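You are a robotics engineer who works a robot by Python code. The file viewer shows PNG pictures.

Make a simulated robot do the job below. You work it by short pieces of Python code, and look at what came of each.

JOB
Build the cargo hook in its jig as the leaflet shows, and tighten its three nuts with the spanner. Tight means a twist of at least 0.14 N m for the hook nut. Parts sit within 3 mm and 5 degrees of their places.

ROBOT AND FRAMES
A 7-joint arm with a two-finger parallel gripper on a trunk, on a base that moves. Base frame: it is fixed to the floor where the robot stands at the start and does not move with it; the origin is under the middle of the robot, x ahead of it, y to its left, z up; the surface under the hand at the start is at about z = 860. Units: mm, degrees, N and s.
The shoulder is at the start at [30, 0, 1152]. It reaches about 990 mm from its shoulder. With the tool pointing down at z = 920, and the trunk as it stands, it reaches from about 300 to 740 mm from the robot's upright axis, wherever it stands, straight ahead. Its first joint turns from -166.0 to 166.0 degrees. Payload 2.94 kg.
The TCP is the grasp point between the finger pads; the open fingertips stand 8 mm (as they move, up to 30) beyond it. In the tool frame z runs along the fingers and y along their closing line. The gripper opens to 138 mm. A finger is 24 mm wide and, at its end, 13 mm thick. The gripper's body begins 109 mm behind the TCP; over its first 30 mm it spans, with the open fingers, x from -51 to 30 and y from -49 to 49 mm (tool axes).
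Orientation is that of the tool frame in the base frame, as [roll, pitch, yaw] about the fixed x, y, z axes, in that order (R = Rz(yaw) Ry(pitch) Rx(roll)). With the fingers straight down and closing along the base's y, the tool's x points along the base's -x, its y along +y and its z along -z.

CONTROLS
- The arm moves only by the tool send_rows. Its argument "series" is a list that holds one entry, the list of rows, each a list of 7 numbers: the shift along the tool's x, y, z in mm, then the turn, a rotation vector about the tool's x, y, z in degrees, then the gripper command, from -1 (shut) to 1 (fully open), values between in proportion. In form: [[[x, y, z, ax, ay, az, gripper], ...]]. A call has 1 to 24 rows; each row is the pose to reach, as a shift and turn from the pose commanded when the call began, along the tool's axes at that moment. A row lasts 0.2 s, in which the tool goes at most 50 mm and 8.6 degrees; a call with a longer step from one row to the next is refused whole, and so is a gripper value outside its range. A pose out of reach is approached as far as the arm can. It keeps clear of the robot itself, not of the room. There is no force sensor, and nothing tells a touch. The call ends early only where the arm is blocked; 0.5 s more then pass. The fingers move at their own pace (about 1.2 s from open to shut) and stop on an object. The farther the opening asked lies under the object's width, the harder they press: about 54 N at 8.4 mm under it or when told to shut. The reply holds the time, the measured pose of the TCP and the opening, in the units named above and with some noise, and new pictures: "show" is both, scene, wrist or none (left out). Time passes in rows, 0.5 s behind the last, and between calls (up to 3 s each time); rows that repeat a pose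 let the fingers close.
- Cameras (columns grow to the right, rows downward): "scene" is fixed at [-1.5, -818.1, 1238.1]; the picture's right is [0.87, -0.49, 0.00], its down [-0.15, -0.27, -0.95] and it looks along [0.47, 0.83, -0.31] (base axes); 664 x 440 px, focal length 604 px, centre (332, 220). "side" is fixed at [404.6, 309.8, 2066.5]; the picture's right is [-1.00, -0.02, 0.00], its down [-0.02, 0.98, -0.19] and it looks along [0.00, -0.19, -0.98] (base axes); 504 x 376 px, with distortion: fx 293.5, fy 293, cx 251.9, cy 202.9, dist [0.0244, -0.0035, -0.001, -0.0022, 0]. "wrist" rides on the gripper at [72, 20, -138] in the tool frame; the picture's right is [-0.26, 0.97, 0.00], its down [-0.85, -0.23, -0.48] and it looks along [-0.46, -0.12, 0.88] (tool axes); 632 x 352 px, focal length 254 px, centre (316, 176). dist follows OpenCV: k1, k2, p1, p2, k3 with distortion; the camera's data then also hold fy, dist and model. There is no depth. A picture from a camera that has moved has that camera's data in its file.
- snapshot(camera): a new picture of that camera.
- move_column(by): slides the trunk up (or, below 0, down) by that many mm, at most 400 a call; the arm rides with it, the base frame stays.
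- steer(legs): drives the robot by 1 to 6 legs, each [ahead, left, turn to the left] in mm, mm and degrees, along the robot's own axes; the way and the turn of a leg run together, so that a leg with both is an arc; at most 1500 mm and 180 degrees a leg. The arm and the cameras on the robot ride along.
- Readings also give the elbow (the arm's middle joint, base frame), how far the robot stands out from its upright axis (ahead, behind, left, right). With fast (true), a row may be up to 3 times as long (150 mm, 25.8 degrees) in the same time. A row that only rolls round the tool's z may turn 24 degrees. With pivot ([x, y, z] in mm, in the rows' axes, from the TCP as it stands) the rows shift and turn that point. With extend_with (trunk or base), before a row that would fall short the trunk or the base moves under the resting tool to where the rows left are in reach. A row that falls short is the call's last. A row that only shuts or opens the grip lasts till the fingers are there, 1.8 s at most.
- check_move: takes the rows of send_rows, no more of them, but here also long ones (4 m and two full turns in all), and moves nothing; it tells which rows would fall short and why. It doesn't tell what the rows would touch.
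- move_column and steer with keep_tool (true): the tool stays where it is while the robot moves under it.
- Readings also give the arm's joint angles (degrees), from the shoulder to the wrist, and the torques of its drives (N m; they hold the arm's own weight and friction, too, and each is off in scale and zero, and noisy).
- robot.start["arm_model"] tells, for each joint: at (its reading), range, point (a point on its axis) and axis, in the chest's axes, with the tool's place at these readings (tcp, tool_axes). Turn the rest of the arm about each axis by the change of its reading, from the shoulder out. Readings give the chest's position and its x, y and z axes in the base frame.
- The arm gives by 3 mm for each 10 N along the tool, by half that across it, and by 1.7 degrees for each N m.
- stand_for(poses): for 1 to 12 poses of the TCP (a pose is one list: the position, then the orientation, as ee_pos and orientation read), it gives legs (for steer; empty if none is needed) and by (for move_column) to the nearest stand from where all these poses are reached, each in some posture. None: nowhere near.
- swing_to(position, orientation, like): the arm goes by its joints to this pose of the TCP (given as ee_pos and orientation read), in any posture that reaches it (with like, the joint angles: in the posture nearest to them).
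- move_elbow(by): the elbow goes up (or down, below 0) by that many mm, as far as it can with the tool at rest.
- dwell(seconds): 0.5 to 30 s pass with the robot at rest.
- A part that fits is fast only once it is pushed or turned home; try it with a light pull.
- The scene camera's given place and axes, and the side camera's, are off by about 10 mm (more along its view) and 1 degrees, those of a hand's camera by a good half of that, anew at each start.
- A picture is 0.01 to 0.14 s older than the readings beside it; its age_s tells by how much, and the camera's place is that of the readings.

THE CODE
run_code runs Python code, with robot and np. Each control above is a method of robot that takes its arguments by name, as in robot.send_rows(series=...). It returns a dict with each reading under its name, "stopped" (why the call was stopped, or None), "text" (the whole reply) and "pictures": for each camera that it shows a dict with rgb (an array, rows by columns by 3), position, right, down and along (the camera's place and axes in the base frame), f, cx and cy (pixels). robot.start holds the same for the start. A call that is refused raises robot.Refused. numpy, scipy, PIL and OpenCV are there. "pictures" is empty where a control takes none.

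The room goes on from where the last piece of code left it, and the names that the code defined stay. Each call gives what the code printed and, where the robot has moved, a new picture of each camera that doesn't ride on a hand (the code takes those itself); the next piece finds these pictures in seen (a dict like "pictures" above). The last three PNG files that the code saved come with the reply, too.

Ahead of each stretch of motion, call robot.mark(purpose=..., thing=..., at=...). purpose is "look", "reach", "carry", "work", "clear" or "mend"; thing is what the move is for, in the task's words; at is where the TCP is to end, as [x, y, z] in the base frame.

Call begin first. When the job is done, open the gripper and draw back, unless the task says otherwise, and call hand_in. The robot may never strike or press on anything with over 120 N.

Request:
begin()

```text
The code runs in /workdir/runs/start0.
clock: 0.0
ee_pos: [219.7, -262.4, 1140.6]
orientation: [180.0, 0.1, 180.0]
grip_width: 137.6
joint angles: [20.5, -8.8, -30.3, 119.5, -4.8, 68.1, -48.8]
joint torques: [-0.38, -5.88, 0.19, -7.6, 0.04, 0.03, 0.02]
elbow: [-0.3, -9.0, 1513.2]
trunk travel left (down, up): [-372.0, 81.0]
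robot x, y, heading: [1.2, 2.4, 0.1]
stands out: [283.0, 283.0, 283.0, 356.0]
chest position: [0.0, -0.4, 1152.1]
chest axes: [[1.0, 0.0, 0.0], [0.0, 1.0, 0.0], [0.0, 0.0, 1.0]]
at 0 s; pictures: scene, side
```

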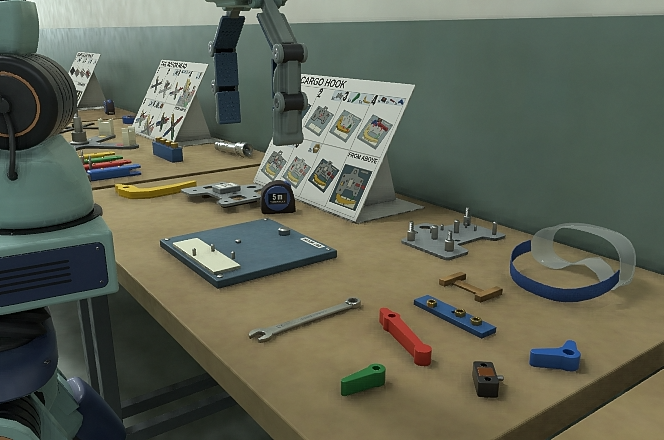

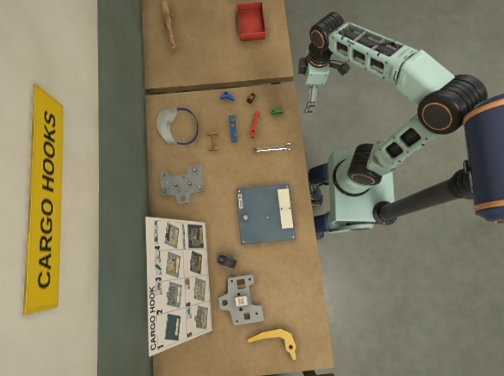

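```python
import os, json
print(os.getcwd(), os.listdir('.'))
s=robot.start
for k,v in s.items():
    if k!='pictures': print(k, v)
for k,v in s['pictures'].items():
    print(k,{a:(b if a!='rgb' else b.shape) for a,b in v.items()})
from PIL import Image
r=robot.snapshot(camera='wrist')
print(r['text'])
p=r['pictures']['wrist']
print({a:(b if a!='rgb' else b.shape) for a,b in p.items()})
Image.fromarray(p['rgb']).resize((1264,704),Image.LANCZOS).save('w0.png')
Image.fromarray(s['pictures']['scene']['rgb']).resize((1992,1320),Image.LANCZOS).save('sc0.png')
Image.fromarray(s['pictures']['side']['rgb']).resize((1512,1128),Image.LANCZOS).save('si0.png')
```

```text
/workdir/runs/start0 ['now.json', '.link', '.new', '.mark', '.shown', 'printed.txt', 'pics']
stopped None
text clock: 0.0
ee_pos: [219.7, -262.4, 1140.6]
orientation: [180.0, 0.1, 180.0]
grip_width: 137.6
joint angles: [20.5, -8.8, -30.3, 119.5, -4.8, 68.1, -48.8]
joint torques: [-0.38, -5.88, 0.19, -7.6, 0.04, 0.03, 0.02]
elbow: [-0.3, -9.0, 1513.2]
trunk travel left (down, up): [-372.0, 81.0]
robot x, y, heading: [1.2, 2.4, 0.1]
stands out: [283.0, 283.0, 283.0, 356.0]
chest position: [0.0, -0.4, 1152.1]
chest axes: [[1.0, 0.0, 0.0], [0.0, 1.0, 0.0], [0.0, 0.0, 1.0]]
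clock 0.0
ee_pos [219.7, -262.4, 1140.6]
orientation [180.0, 0.1, 180.0]
grip_width 137.6
joint angles [20.5, -8.8, -30.3, 119.5, -4.8, 68.1, -48.8]
joint torques [-0.38, -5.88, 0.19, -7.6, 0.04, 0.03, 0.02]
elbow [-0.3, -9.0, 1513.2]
trunk travel left (down, up) [-372.0, 81.0]
robot x, y, heading [1.2, 2.4, 0.1]
stands out [283.0, 283.0, 283.0, 356.0]
chest position [0.0, -0.4, 1152.1]
chest axes [[1.0, 0.0, 0.0], [0.0, 1.0, 0.0], [0.0, 0.0, 1.0]]
arm_model {'at': [20.52, -8.81, -30.32, 119.52, -4.76, 68.14, -48.76], 'range': [[-164.0, 164.0], [-84.0, 118.0], [-147.0, 147.0], [2.0, 147.0], [-164.0, 164.0], [-115.0, 115.0], [-172.0, 172.0]], 'point': [[30.0, 0.0, -140.0], [30.0, 0.0, 0.0], [14.5, 5.8, 106.7], [-0.4, -7.1, 360.3], [74.4, -96.7, 350.3], [220.0, -262.8, 261.8], [220.1, -262.8, 191.8]], 'axis': [[0.0, 0.0, -1.0], [0.3505, 0.9366, 0.0], [-0.1434, 0.0537, 0.9882], [0.7697, 0.6336, 0.0773], [0.612, -0.698, -0.3719], [0.752, 0.6592, 0.0002], [0.0004, -0.0002, -1.0]], 'slides': [False, False, False, False, False, False, False], 'tcp': [220.2, -262.8, -10.2], 'tool_axes': [[-1.0, 0.0, -0.0004], [0.0, 1.0, -0.0002], [0.0004, -0.0002, -1.0]]}
scene {'position': array([  -1.5, -818.1, 1238.1]), 'right': array([ 0.8716, -0.4903,  0.    ]), 'down': array([-0.1518, -0.2698, -0.9509]), 'along': array([ 0.4662,  0.8287, -0.3096]), 'f': 604.4, 'cx': 332.0, 'cy': 220.0, 'age_s': 0.085, 'rgb': (440, 664, 3)}
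wrist {'position': array([ 147.3, -242.7, 1279.6]), 'right': array([2.626e-01, 9.649e-01, 4.000e-04]), 'down': array([ 0.8486, -0.2311,  0.4759]), 'along': array([ 0.4594, -0.1246, -0.8795]), 'f': 253.8, 'cx': 316.0, 'cy': 176.0, 'age_s': 0.094, 'rgb': (352, 632, 3)}
side {'position': array([ 404.6,  309.8, 2066.5]), 'right': array([-0.9997, -0.023 ,  0.    ]), 'down': array([-0.0226,  0.9813, -0.1913]), 'along': array([ 0.0044, -0.1913, -0.9815]), 'f': 293.5, 'cx': 251.9, 'cy': 202.9, 'fy': 293.0, 'dist': array([ 0.0244, -0.0035, -0.001 , -0.0022,  0.    ]), 'model': 'radial', 'age_s': 0.088, 'rgb': (376, 504, 3)}
taken
{'position': array([ 147.3, -242.7, 1279.6]), 'right': array([2.626e-01, 9.649e-01, 4.000e-04]), 'down': array([ 0.8486, -0.2311,  0.4759]), 'along': array([ 0.4594, -0.1246, -0.8795]), 'f': 253.8, 'cx': 316.0, 'cy': 176.0, 'age_s': 0.094, 'rgb': (352, 632, 3)}
at 0 s; pictures: w0.png, sc0.png, si0.png
```

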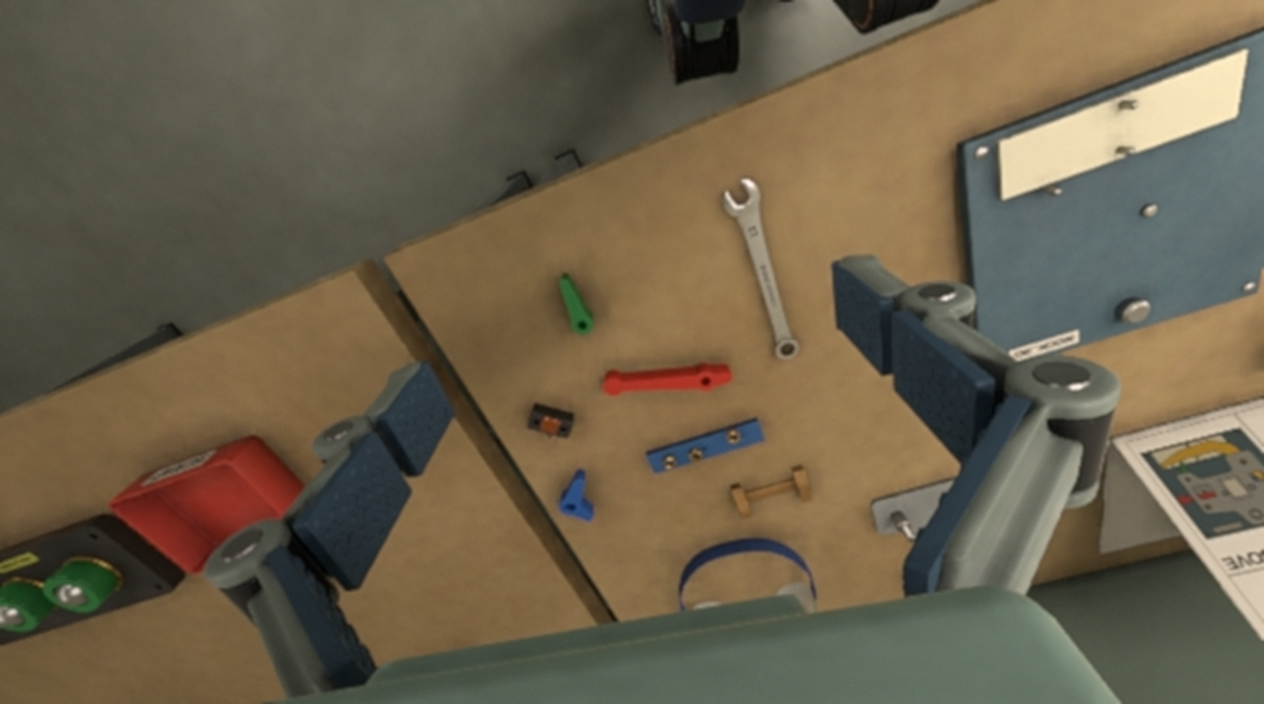

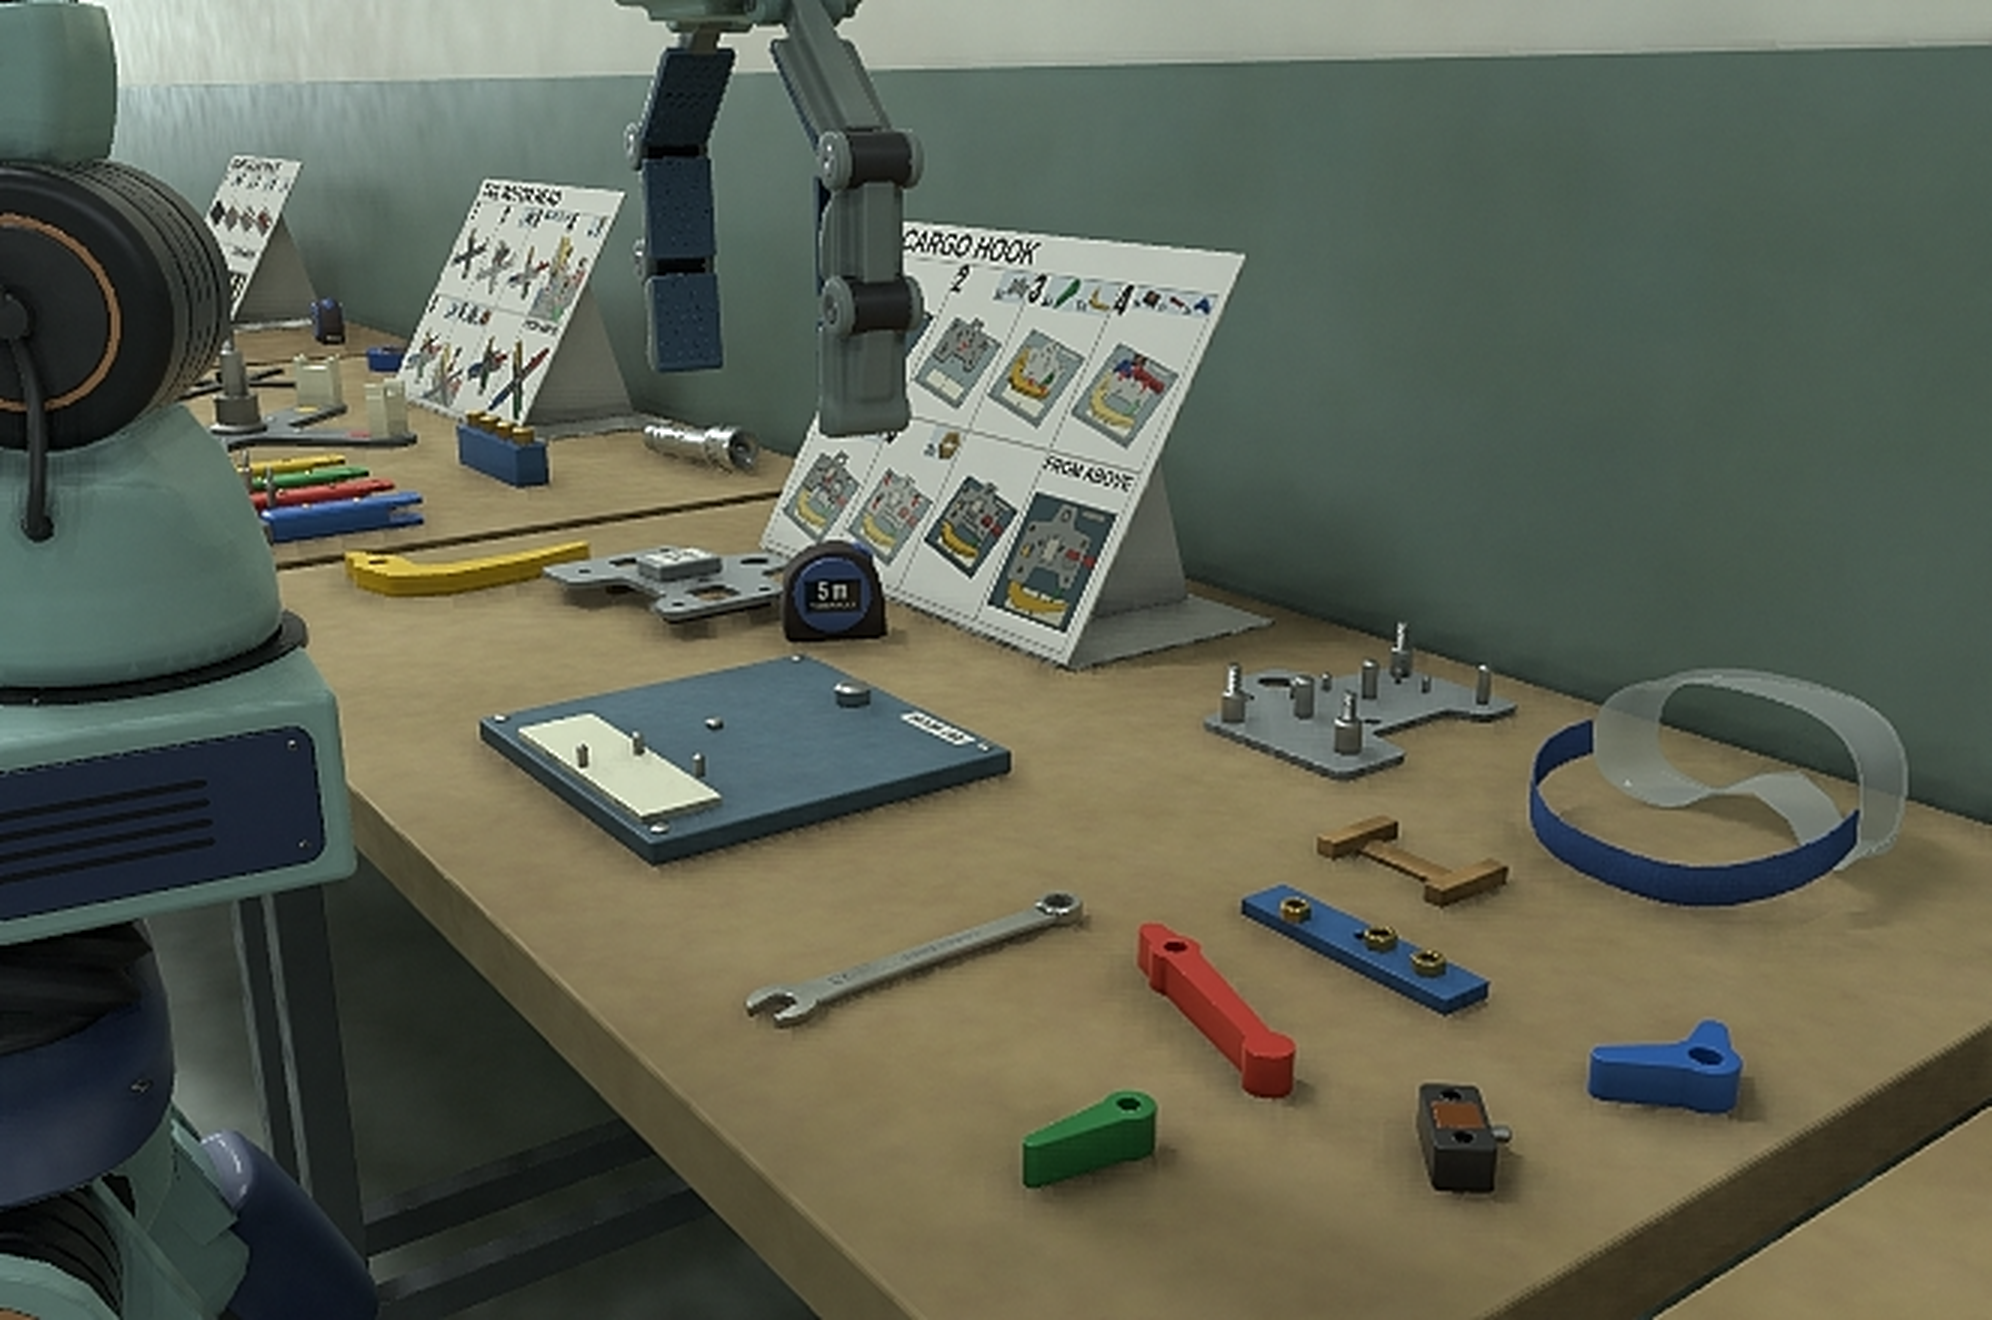

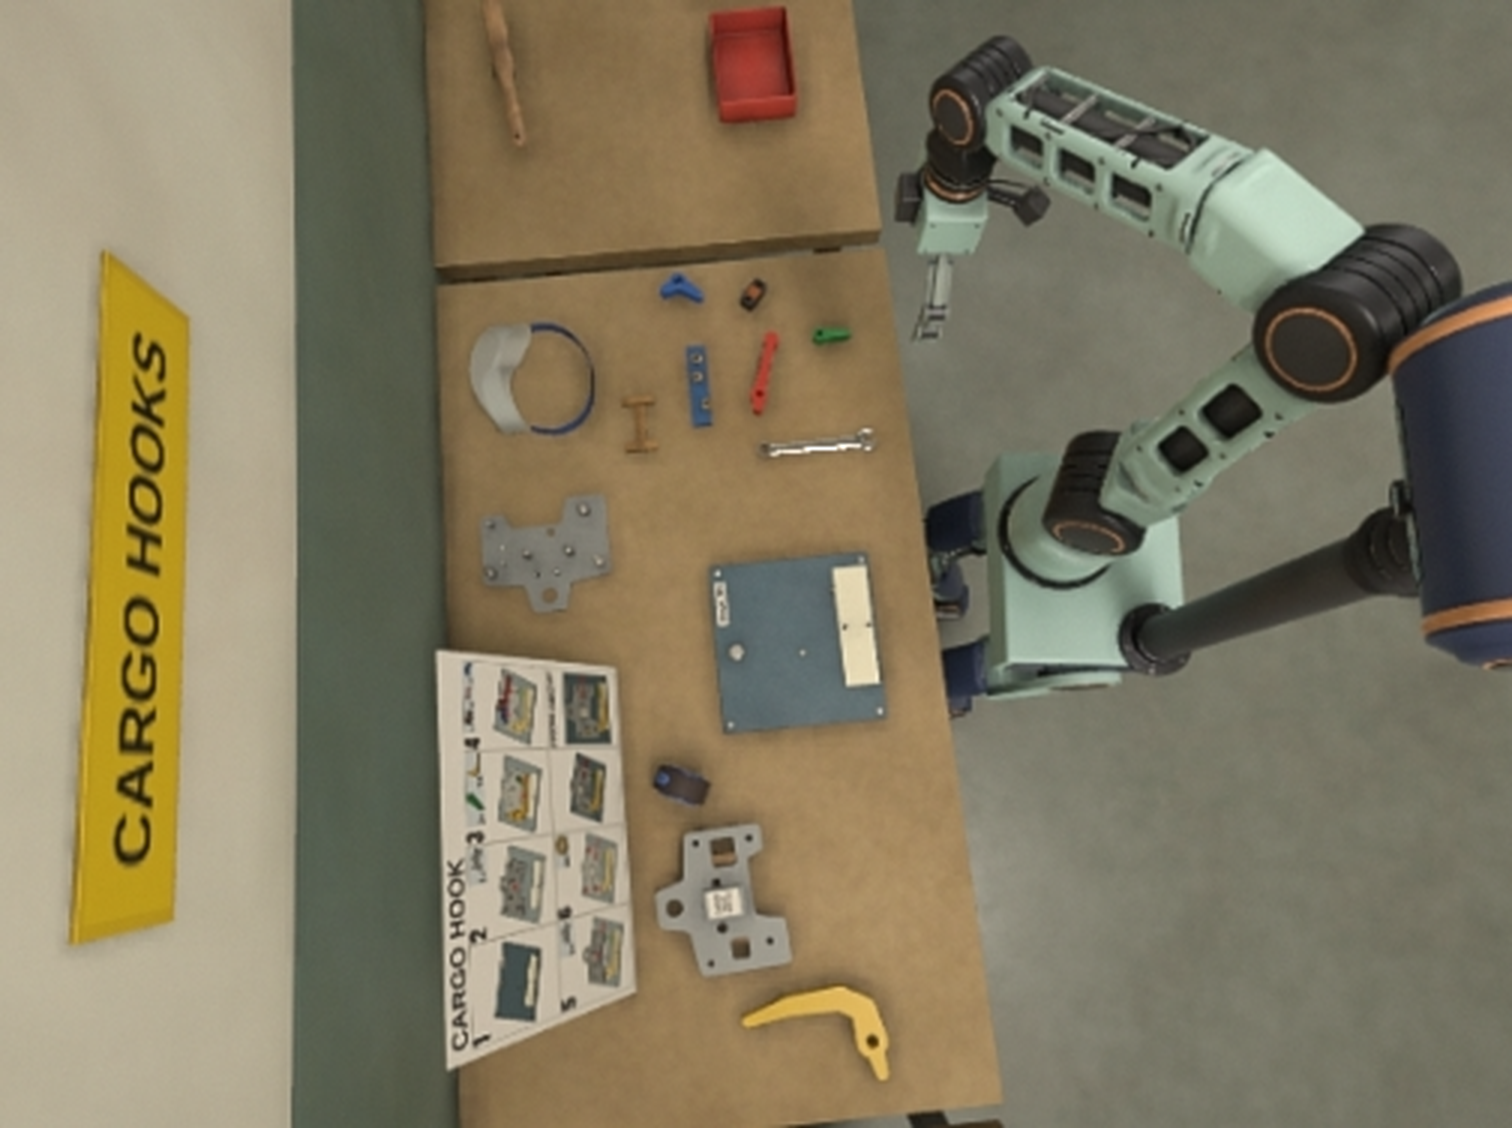

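```python
import cv2, time
def avg(cam,n=8):
    ps=[robot.snapshot(camera=cam)['pictures'][cam] for i in range(n)]
    p=dict(ps[-1]); p['rgb']=np.mean([q['rgb'].astype(float) for q in ps],0)
    p['sd']=np.std([q['rgb'].astype(float) for q in ps],0).mean()
    return p
def crop(p,x0,y0,x1,y1,s,name,rot=0):
    im=p['rgb'] if isinstance(p,dict) else p
    c=np.clip(im[y0:y1,x0:x1],0,255).astype(np.float32)
    c=cv2.resize(c,None,fx=s,fy=s,interpolation=cv2.INTER_CUBIC)
    c=np.clip(c,0,255).astype(np.uint8)
    if rot: c=np.ascontiguousarray(np.rot90(c,rot))
    Image.fromarray(c).save(name)
t=time.time()
SC0=avg('scene'); SI0=avg('side'); W0=avg('wrist')
print(time.time()-t, SC0['sd'],SI0['sd'],W0['sd'])
crop(SC0,245,65,425,235,8,'a.png')
crop(SI0,135,205,225,365,9,'b.png',rot=3)
print(robot.snapshot(camera='side')['text'])
```

```text
12.369997501373291 0.6985985615954043 0.7843753080046061 3.9806188113647893
taken
at 0 s; pictures: a.png, b.png
```

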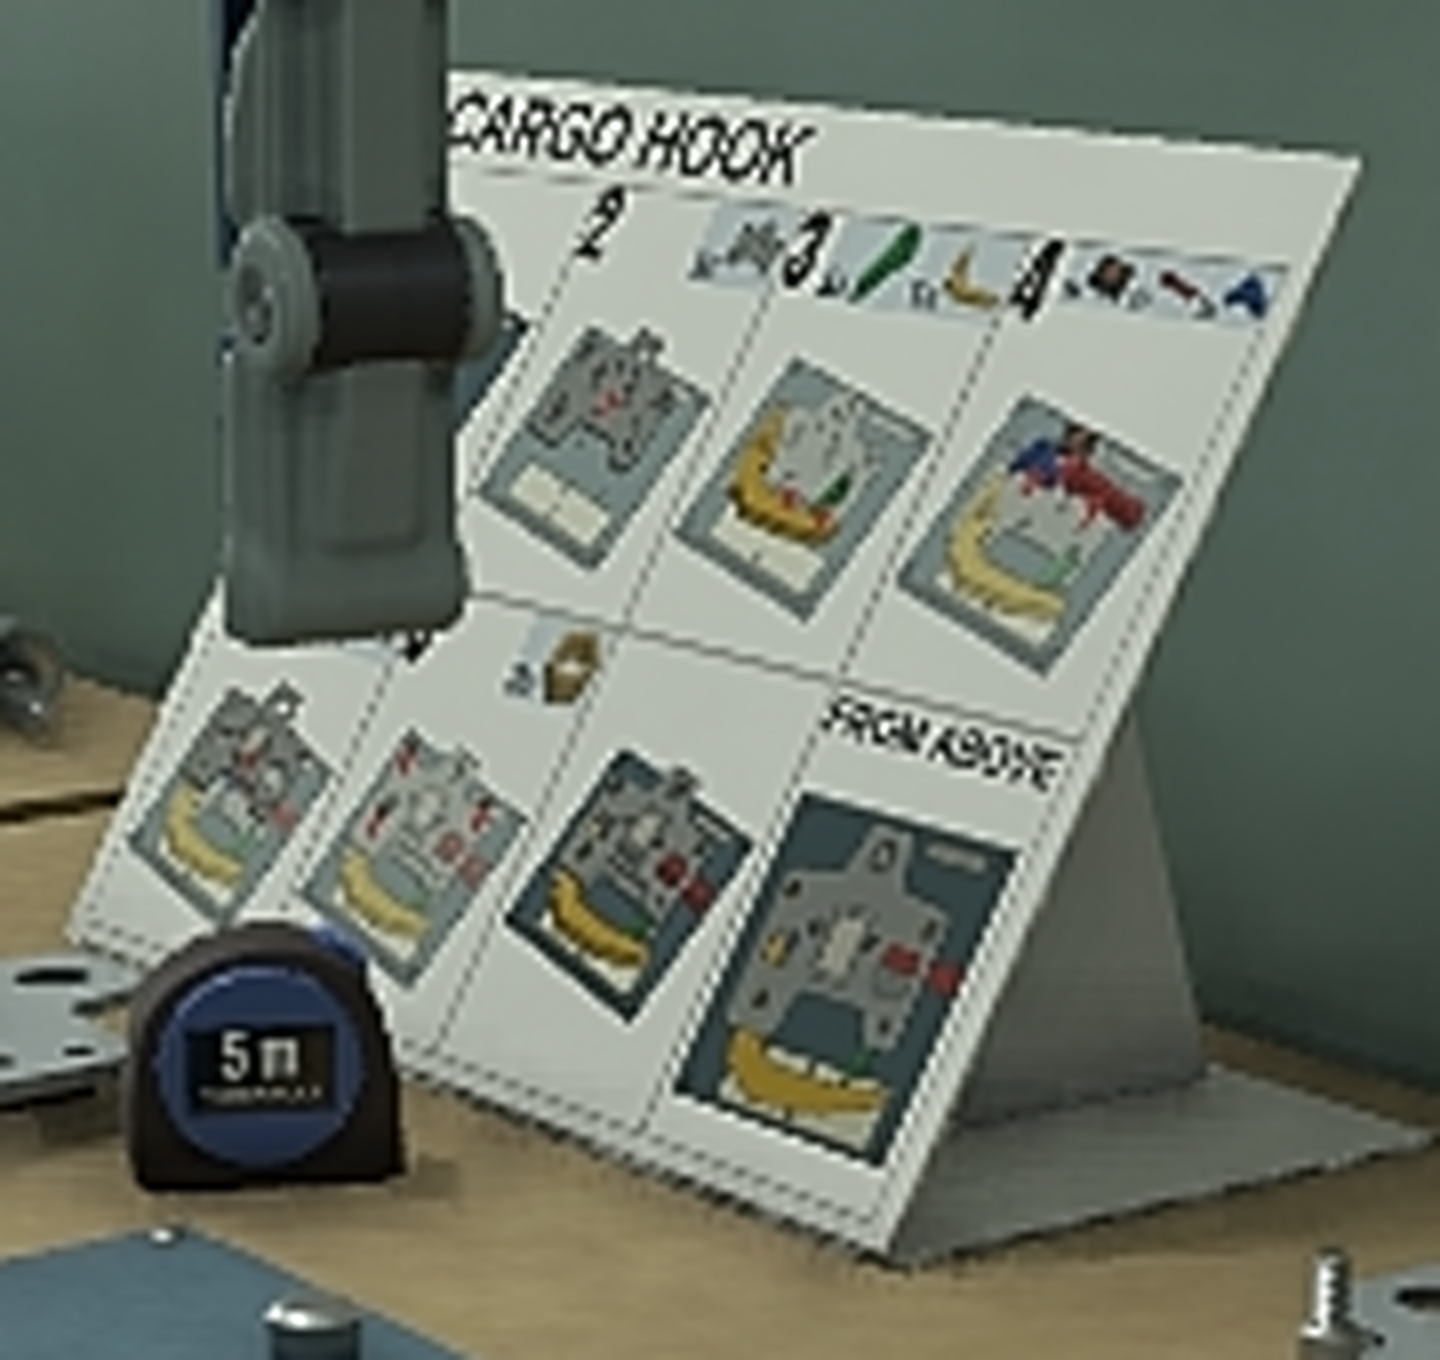

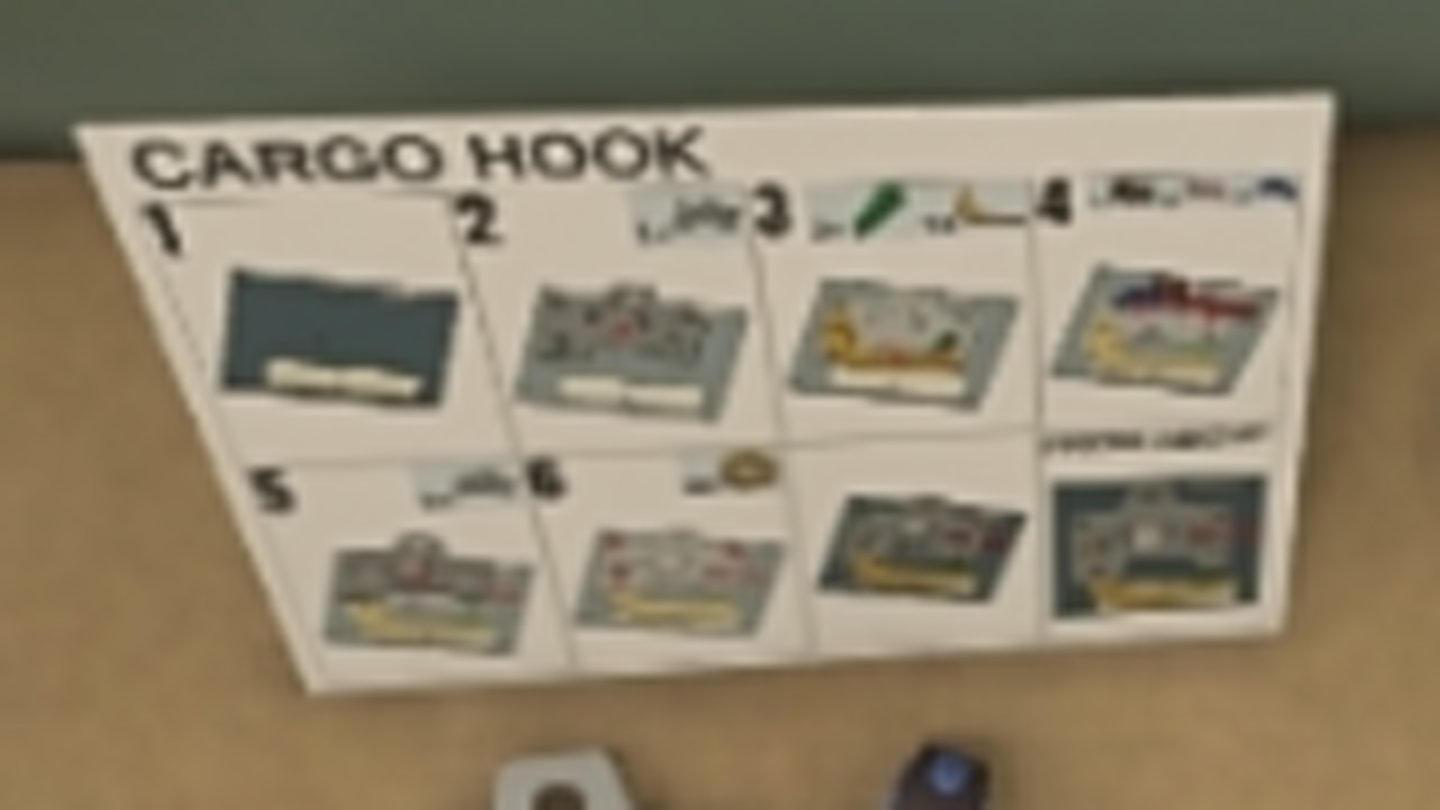

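```python
from scipy.spatial.transform import Rotation as Rot
from scipy.optimize import least_squares
np.set_printoptions(precision=2,suppress=True,linewidth=160)
def camR(p):
    R=np.array([p['right'],p['down'],p['along']],float)
    u,s_,vt=np.linalg.svd(R); return u@vt
def proj(p,X):
    X=np.atleast_2d(np.array(X,float))
    c=(X-np.array(p['position']))@camR(p).T
    x=c[:,0]/c[:,2]; y=c[:,1]/c[:,2]
    if 'dist' in p:
        k1,k2,p1,p2,k3=p['dist']; r2=x*x+y*y
        rad=1+k1*r2+k2*r2**2+k3*r2**3
        x,y=x*rad+2*p1*x*y+p2*(r2+2*x*x), y*rad+p1*(r2+2*y*y)+2*p2*x*y
    return np.stack([p['f']*x+p['cx']-0.5,p.get('fy',p['f'])*y+p['cy']-0.5],1)  # pixel-index coords
def ray(p,uv):
    uv=np.atleast_2d(np.array(uv,float))
    x=(uv[:,0]+0.5-p['cx'])/p['f']; y=(uv[:,1]+0.5-p['cy'])/p.get('fy',p['f'])
    if 'dist' in p:
        q=cv2.undistortPoints(np.stack([x,y],1)[:,None,:],np.eye(3),np.array(p['dist']))[:,0]
        x,y=q[:,0],q[:,1]
    d=np.stack([x,y,np.ones_like(x)],1)@camR(p)
    return d/np.linalg.norm(d,axis=1,keepdims=True)
def back(p,uv,z):
    d=ray(p,uv); o=np.array(p['position'])
    return o+d*((z-o[2])/d[:,2])[:,None]
def ortho(p,x0,x1,y0,y1,z,s=3,name=None,grid=20,gain=1.0,pts=None):
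    # picture: up = +x, left = +y
    xs=x1-(np.arange(int((x1-x0)*s))+.5)/s; ys=y1-(np.arange(int((y1-y0)*s))+.5)/s
    X,Y=np.meshgrid(xs,ys,indexing='ij')
    uv=proj(p,np.stack([X.ravel(),Y.ravel(),np.full(X.size,z)],1)).astype(np.float32)
    im=cv2.remap(p['rgb'].astype(np.float32),uv[:,0].reshape(X.shape),uv[:,1].reshape(X.shape),cv2.INTER_CUBIC)
    im=np.clip(im*gain,0,255).astype(np.uint8).copy()
    if grid:
        ov=im.copy()
        for x in np.arange(np.ceil(x0/grid)*grid,x1,grid):
            r=int(round((x1-x)*s-.5)); cv2.line(ov,(0,r),(im.shape[1],r),(0,255,255),1)
        for y in np.arange(np.ceil(y0/grid)*grid,y1,grid):
            c=int(round((y1-y)*s-.5)); cv2.line(ov,(c,0),(c,im.shape[0]),(0,255,255),1)
        im=cv2.addWeighted(ov,0.25,im,0.75,0)
        for x in np.arange(np.ceil(x0/grid)*grid,x1,grid):
            r=int(round((x1-x)*s-.5)); cv2.putText(im,'%d'%x,(2,r-2),0,0.4,(255,255,255),1,cv2.LINE_AA)
        for y in np.arange(np.ceil(y0/grid)*grid,y1,grid):
            c=int(round((y1-y)*s-.5)); cv2.putText(im,'%d'%y,(c+1,12),0,0.4,(255,255,255),1,cv2.LINE_AA)
    if pts is not None:
        for q in pts:
            cv2.drawMarker(im,(int(round((y1-q[1])*s-.5)),int(round((x1-q[0])*s-.5))),(255,0,255),cv2.MARKER_CROSS,10,1)
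    if name: Image.fromarray(im).save(name)
    return im
ortho(SI0,200,900,-500,650,865,1.5,'a.png',grid=50)
ortho(SC0,200,900,-500,650,865,1.5,'b.png',grid=50)
ortho(W0,200,900,-500,650,865,1.5,'c.png',grid=50)
```

```text
at 0 s; pictures: a.png, b.png, c.png
```

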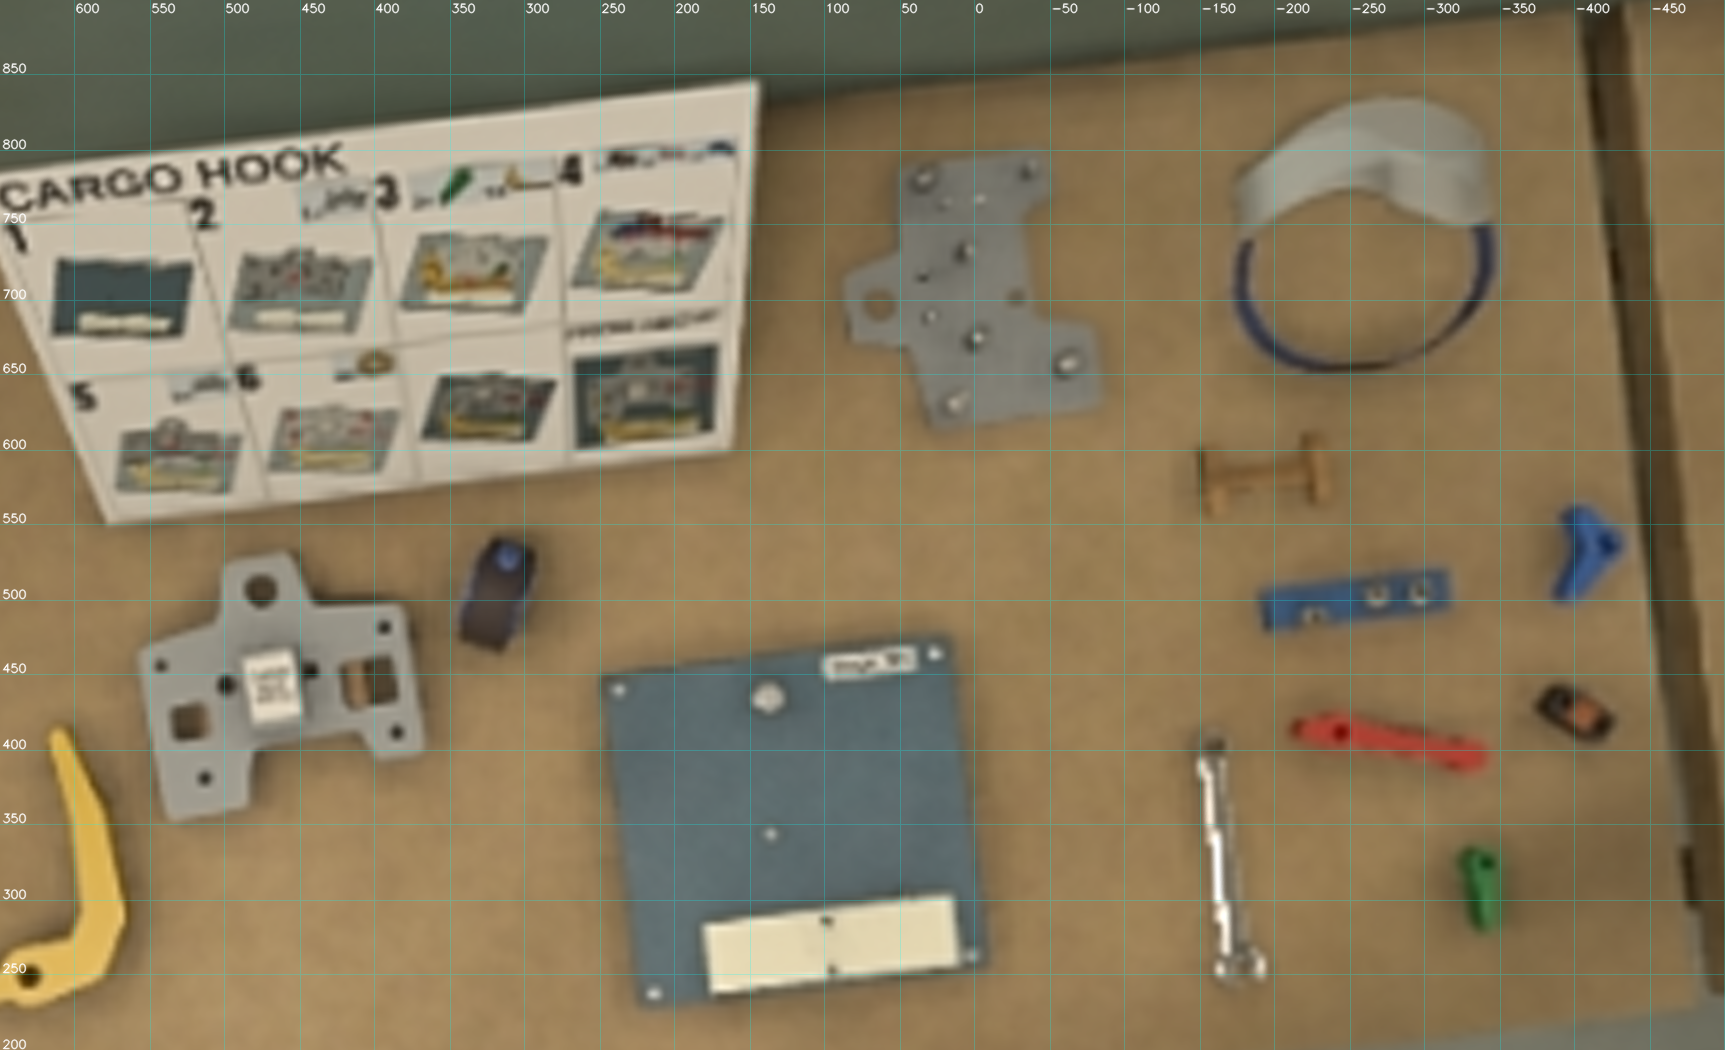

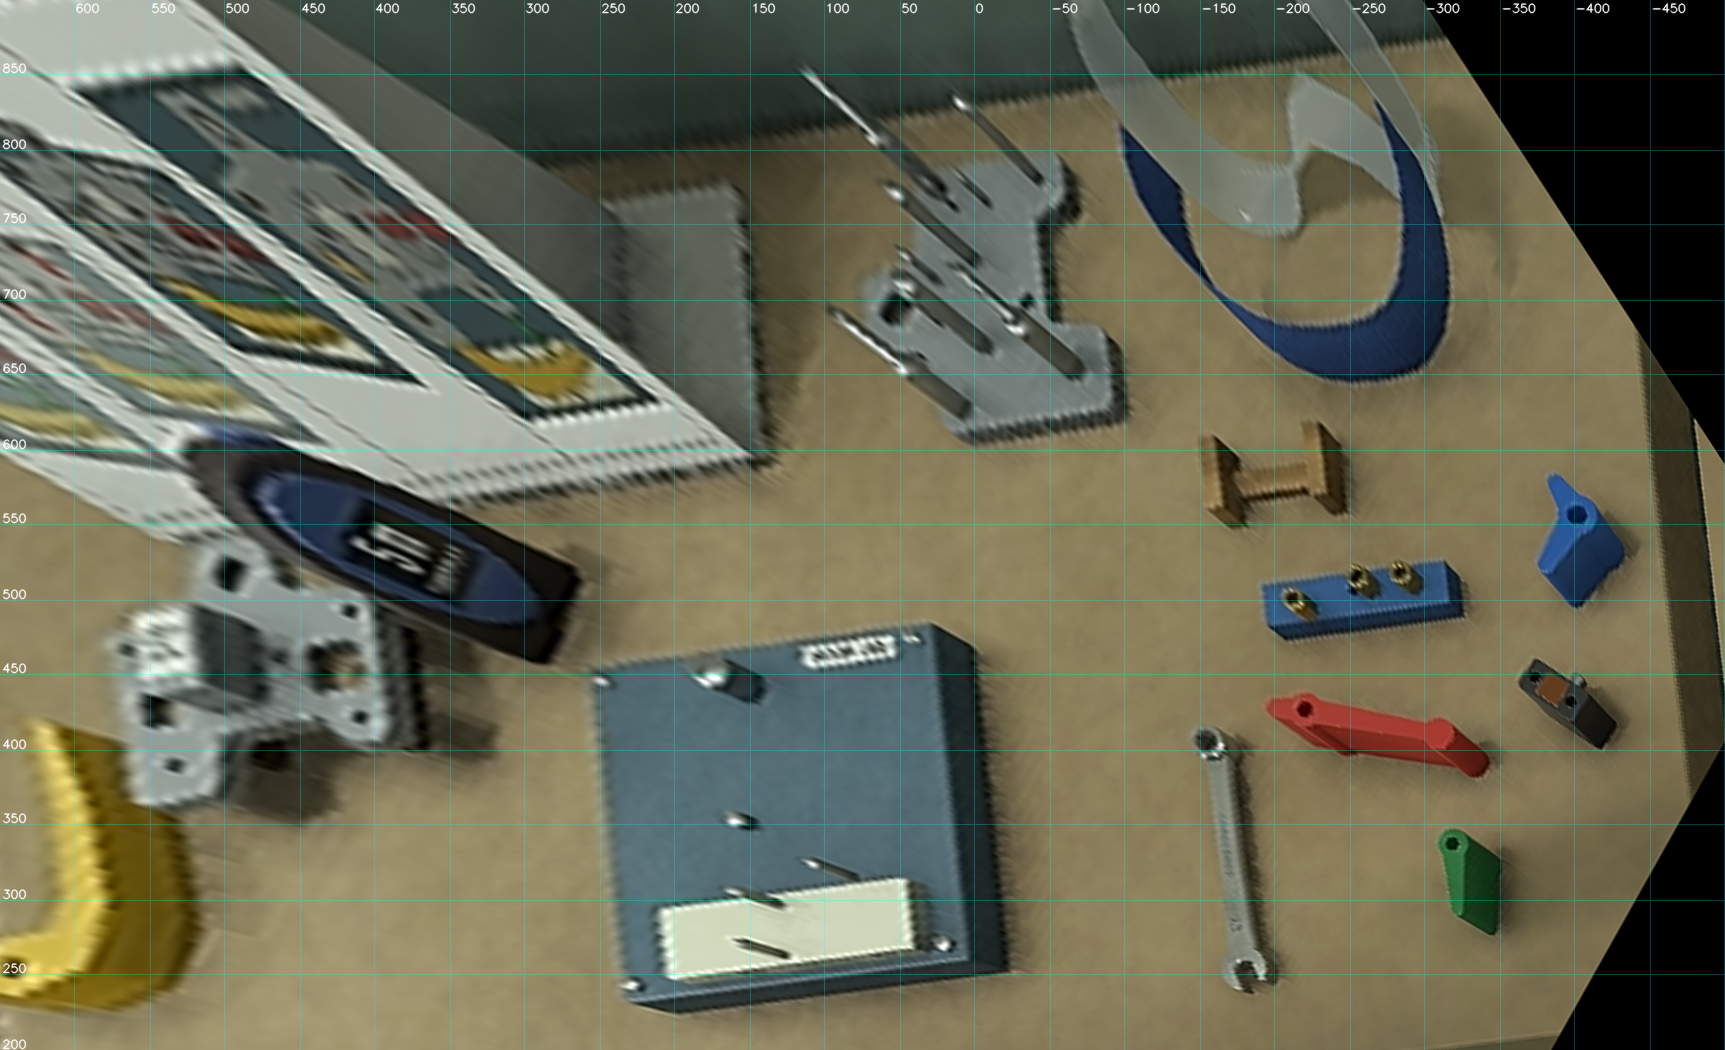

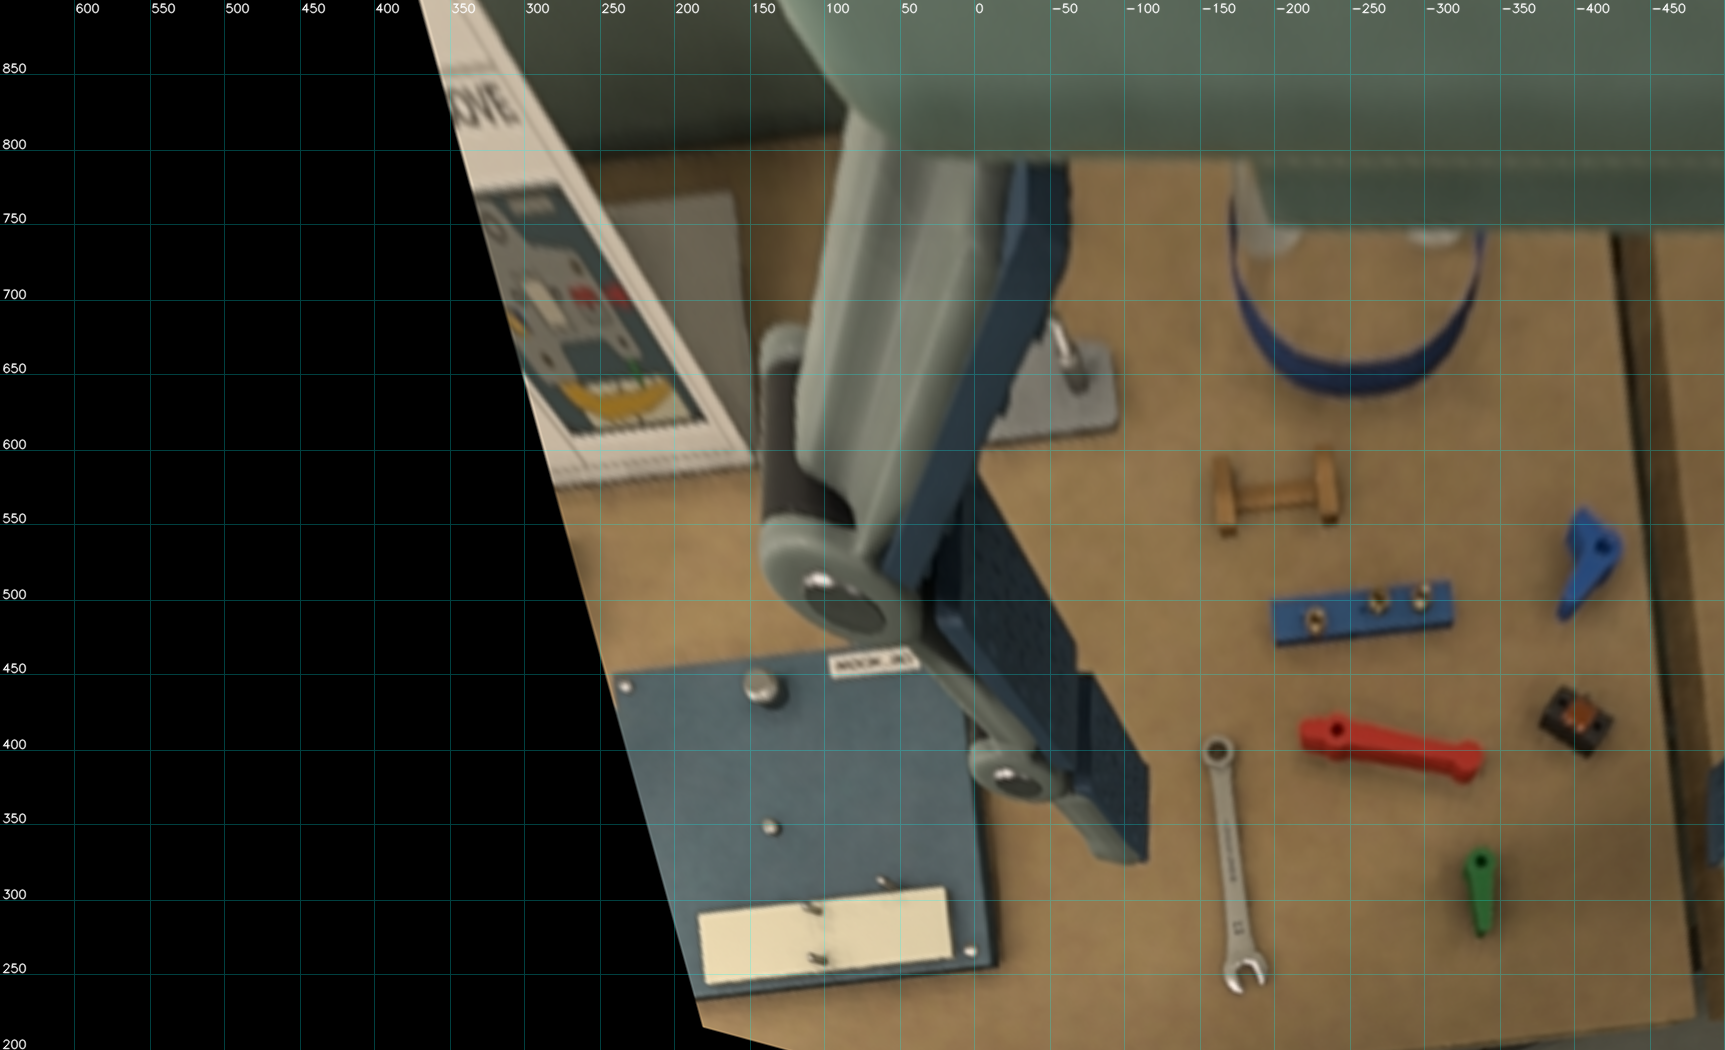

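```python
def tri(obs):
    A=np.zeros((3,3)); b=np.zeros(3)
    for p,uv in obs:
        d=ray(p,uv)[0]; M=np.eye(3)-np.outer(d,d); A+=M; b+=M@np.array(p['position'])
    X=np.linalg.solve(A,b)
    return X,[ (proj(p,X)[0]-uv).round(1).tolist() for p,uv in obs]
print(tri([(SC0,(414.5,84.3)),(SI0,(145,216.2))]))
print(tri([(SC0,(356,222)),(SI0,(204.8,222))]))
print(tri([(SC0,(253,181.5)),(SI0,(211.5,330))]))
def RPY(o): return Rot.from_euler('xyz',o,degrees=True)
def Rdown(yaw): return RPY([180,0,180+yaw])   # yaw: turn of the hand about the base z from the start orientation
CP=np.array(robot.start['ee_pos'],float); CR=RPY(robot.start['orientation'])
def rel(P,R,g):
    return [*map(float,CR.inv().apply(np.array(P)-CP)),*map(float,(CR.inv()*R).as_rotvec(degrees=True)),float(g)]
def chk(poses):
    r=robot.check_move(series=[[rel(P,R,1) for P,R in poses]]); print(r['text']); return r
for P,y in [((700,0,870),90),((700,0,870),0),((275,100,885),0),((275,100,885),90),((300,590,868),0),((450,470,890),0),((330,-165,865),0),((530,-410,868),0),((400,120,900),0)]:
    print(P,y); chk([((P[0],P[1],1000),Rdown(y)),(P,Rdown(y))])
```

```text
(array([ 751.53,  179.43, 1120.64]), [[0.2, -0.1], [0.1, 0.1]])
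(array([602.7 , 160.41, 858.26]), [[-1.1, 0.2], [-0.5, -0.3]])
(array([553.71, 579.49, 854.31]), [[-0.7, 0.0], [-0.4, -0.2]])
(700, 0, 870) 90
every row is in reach
(700, 0, 870) 0
every row is in reach
(275, 100, 885) 0
would fall short: row 1, 2 (row 1: the arm would meet the robot's body; short by 391.0 mm and 0.0 degrees; the last pose is in reach with the trunk moved by -50.0 mm; with extend_with the robot looks for a place from which the rows are in reach)
(275, 100, 885) 90
would fall short: row 1, 2 (row 1: the arm would meet the robot's body; short by 391.0 mm and 90.0 degrees; the last pose is in reach with the trunk moved by -50.0 mm; with extend_with the robot looks for a place from which the rows are in reach)
(300, 590, 868) 0
would fall short: row 1, 2 (row 1: the arm would meet the robot's body; short by 868.0 mm and 0.0 degrees; another posture of the arm reaches the last pose; with extend_with the robot looks for a place from which the rows are in reach)
(450, 470, 890) 0
would fall short: row 1, 2 (row 1: the arm would meet the robot's body; short by 779.0 mm and 0.0 degrees; another posture of the arm reaches the last pose; with extend_with the robot looks for a place from which the rows are in reach)
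(330, -165, 865) 0
every row is in reach
(530, -410, 868) 0
every row is in reach
(400, 120, 900) 0
would fall short: row 1, 2 (row 1: the arm would meet the robot's body; short by 444.0 mm and 0.0 degrees; another posture of the arm reaches the last pose; with extend_with the robot looks for a place from which the rows are in reach)
at 0 s; pictures: scene, side
```

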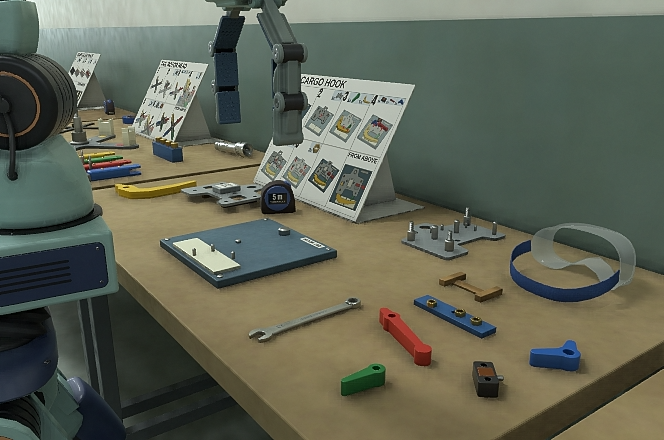

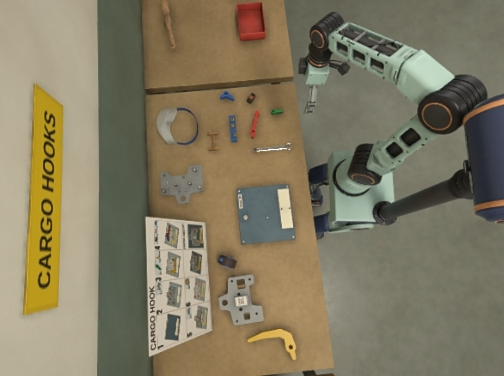

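```python
LB=np.array([553.7,579.5,857.]); RB=np.array([602.7,160.4,857.]); RT=np.array([751.5,179.4,1120.6])
lu=(RB-LB)/np.linalg.norm(RB-LB); lv=RT-RB; lv-=lu*(lv@lu); LH=np.linalg.norm(lv); lv/=LH; ln=np.cross(lu,lv)
print(lu,lv,ln,np.linalg.norm(RB-LB),LH)
def leaf(p,u0,u1,v0,v1,s,name,gain=1.0):
    us=u0+(np.arange(int((u1-u0)*s))+.5)/s; vs=v1-(np.arange(int((v1-v0)*s))+.5)/s
    V,U=np.meshgrid(vs,us,indexing='ij')
    X=LB+U.ravel()[:,None]*lu+V.ravel()[:,None]*lv
    uv=proj(p,X).astype(np.float32)
    im=cv2.remap(p['rgb'].astype(np.float32),uv[:,0].reshape(U.shape),uv[:,1].reshape(U.shape),cv2.INTER_CUBIC)
    im=np.clip(im*gain,0,255).astype(np.uint8)
    if name: Image.fromarray(im).save(name)
    return im
leaf(SC0,-10,440,-10,310,4,'a.png')
from scipy.spatial.transform import Slerp
LOG=[]; G=1.0; LAST=robot.start
def gw(w): return float(np.clip(w/69.0-1,-1,1))
def plan(wps,v=45.,w=8.0,blend=40.,ease=True,P0=None,R0=None,g0=None):
    """wps: list of (P,R,g). returns list of (P,R,g) rows on a rounded path, at most v mm and w deg a row"""
    Ps=[CP if P0 is None else P0]+[np.array(a[0],float) for a in wps]
    Rs=[CR if R0 is None else R0]+[a[1] for a in wps]
    gs=[G if g0 is None else g0]+[a[2] for a in wps]
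    d=[max(np.linalg.norm(Ps[i+1]-Ps[i])/v,np.degrees((Rs[i].inv()*Rs[i+1]).magnitude())/w,1e-3) for i in range(len(wps))]
    T=np.r_[0,np.cumsum(d)]
    sl=Slerp(T,Rot.concatenate(Rs)); Pa=np.array(Ps)
    def pos(t):
        p=np.array([np.interp(t,T,Pa[:,k]) for k in range(3)])
        for i in range(1,len(Ps)-1):
            b=min(blend/v,0.45*d[i-1],0.45*d[i])
            if abs(t-T[i])<b:
                a0=Pa[i]+(Pa[i-1]-Pa[i])*b/d[i-1]; a1=Pa[i]+(Pa[i+1]-Pa[i])*b/d[i]; s_=(t-T[i]+b)/(2*b)
                p=(1-s_)**2*a0+2*s_*(1-s_)*Pa[i]+s_**2*a1
        return p
    tot=T[-1]
    if ease and tot>1.5:
        n=int(np.ceil(tot+1)); wt=np.ones(n); wt[0]=wt[-1]=0.5
    else:
        n=int(np.ceil(tot-1e-6)); wt=np.ones(n)
    ts=np.minimum(np.cumsum(wt)/wt.sum()*tot,tot)
    return [(pos(t),sl(t),float(np.interp(t,T,gs))) for t in ts]
def meas(r): return np.array(r['ee_pos'],float),RPY(r['orientation'])
def send(rows,show=None,quiet=False,**kw):
    global CP,CR,G,LAST
    for i in range(0,len(rows),24):
        part=rows[i:i+24]
        a=dict(series=[[rel(*q) for q in part]],**kw)
        if show and i+24>=len(rows): a['show']=show
        r=robot.send_rows(**a); LAST=r
        CP,CR,G=np.array(part[-1][0],float),part[-1][1],part[-1][2]
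        P,R=meas(r)
        LOG.append(dict(CP=CP.copy(),CR=CR,G=G,r={k:v for k,v in r.items() if k!='pictures'}))
        if r['stopped']:
            print('STOPPED',r['text']); CP,CR=P,R; return r
    if not quiet:
        print('t',r['clock'],'cmd',CP,'err',P-CP,'rot err',(R*CR.inv()).as_rotvec(degrees=True),'w',r['grip_width'],'\n  q',r['joint angles'],'tq',r['joint torques'],'chest',r['chest position'])
    return r
def check(rows):
    idx=np.unique(np.linspace(0,len(rows)-1,min(24,len(rows))).round().astype(int))
    r=robot.check_move(series=[[rel(*rows[i]) for i in idx]]); return r['text']
CAMP=np.array([72.,20.,-138.])
def lookpose(u,v,dist,pitch,yaw,uvpix=(316,75)):
    R=Rot.from_euler('z',yaw,degrees=True)*Rot.from_euler('y',-pitch,degrees=True)*Rdown(0)
    Rc=camR(W0)@RPY(robot.start['orientation']).as_matrix()   # camera rows in tool axes
    d=np.array([(uvpix[0]-316)/253.8,(uvpix[1]-176)/253.8,1])@Rc; d/=np.linalg.norm(d)
    C=LB+u*lu+v*lv-dist*R.apply(d)
    return C-R.apply(CAMP),R
P1,R1=lookpose(315,190,180,55,7)
tips=np.array([[x,y,8] for x in(-14,14) for y in(-85,85)])
print(P1,(P1+R1.apply(tips)-LB)@ln)
rows=plan([((430,-130,1130),Rot.from_euler('y',-20,degrees=True)*Rdown(0),1),(P1,R1,1)])
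print(len(rows),check(rows))
```

```text
[ 0.12 -0.99  0.  ] [0.49 0.06 0.87] [-0.86 -0.1   0.49] 421.9547487586791 303.29006895720545
[ 681.8   262.67 1088.11] [25.99 26.85 28.61 29.46]
17 would fall short: row 1, 2, 3, 4, 5, 6, 7, 8, 9, 10, 11, 12, 13, 14, 15, 16, 17 (row 1: the arm would meet the robot's body; short by 17.0 mm and 1.0 degrees; another posture of the arm reaches the last pose; with extend_with the robot looks for a place from which the rows are in reach)
at 0 s; pictures: scene, side, a.png
```

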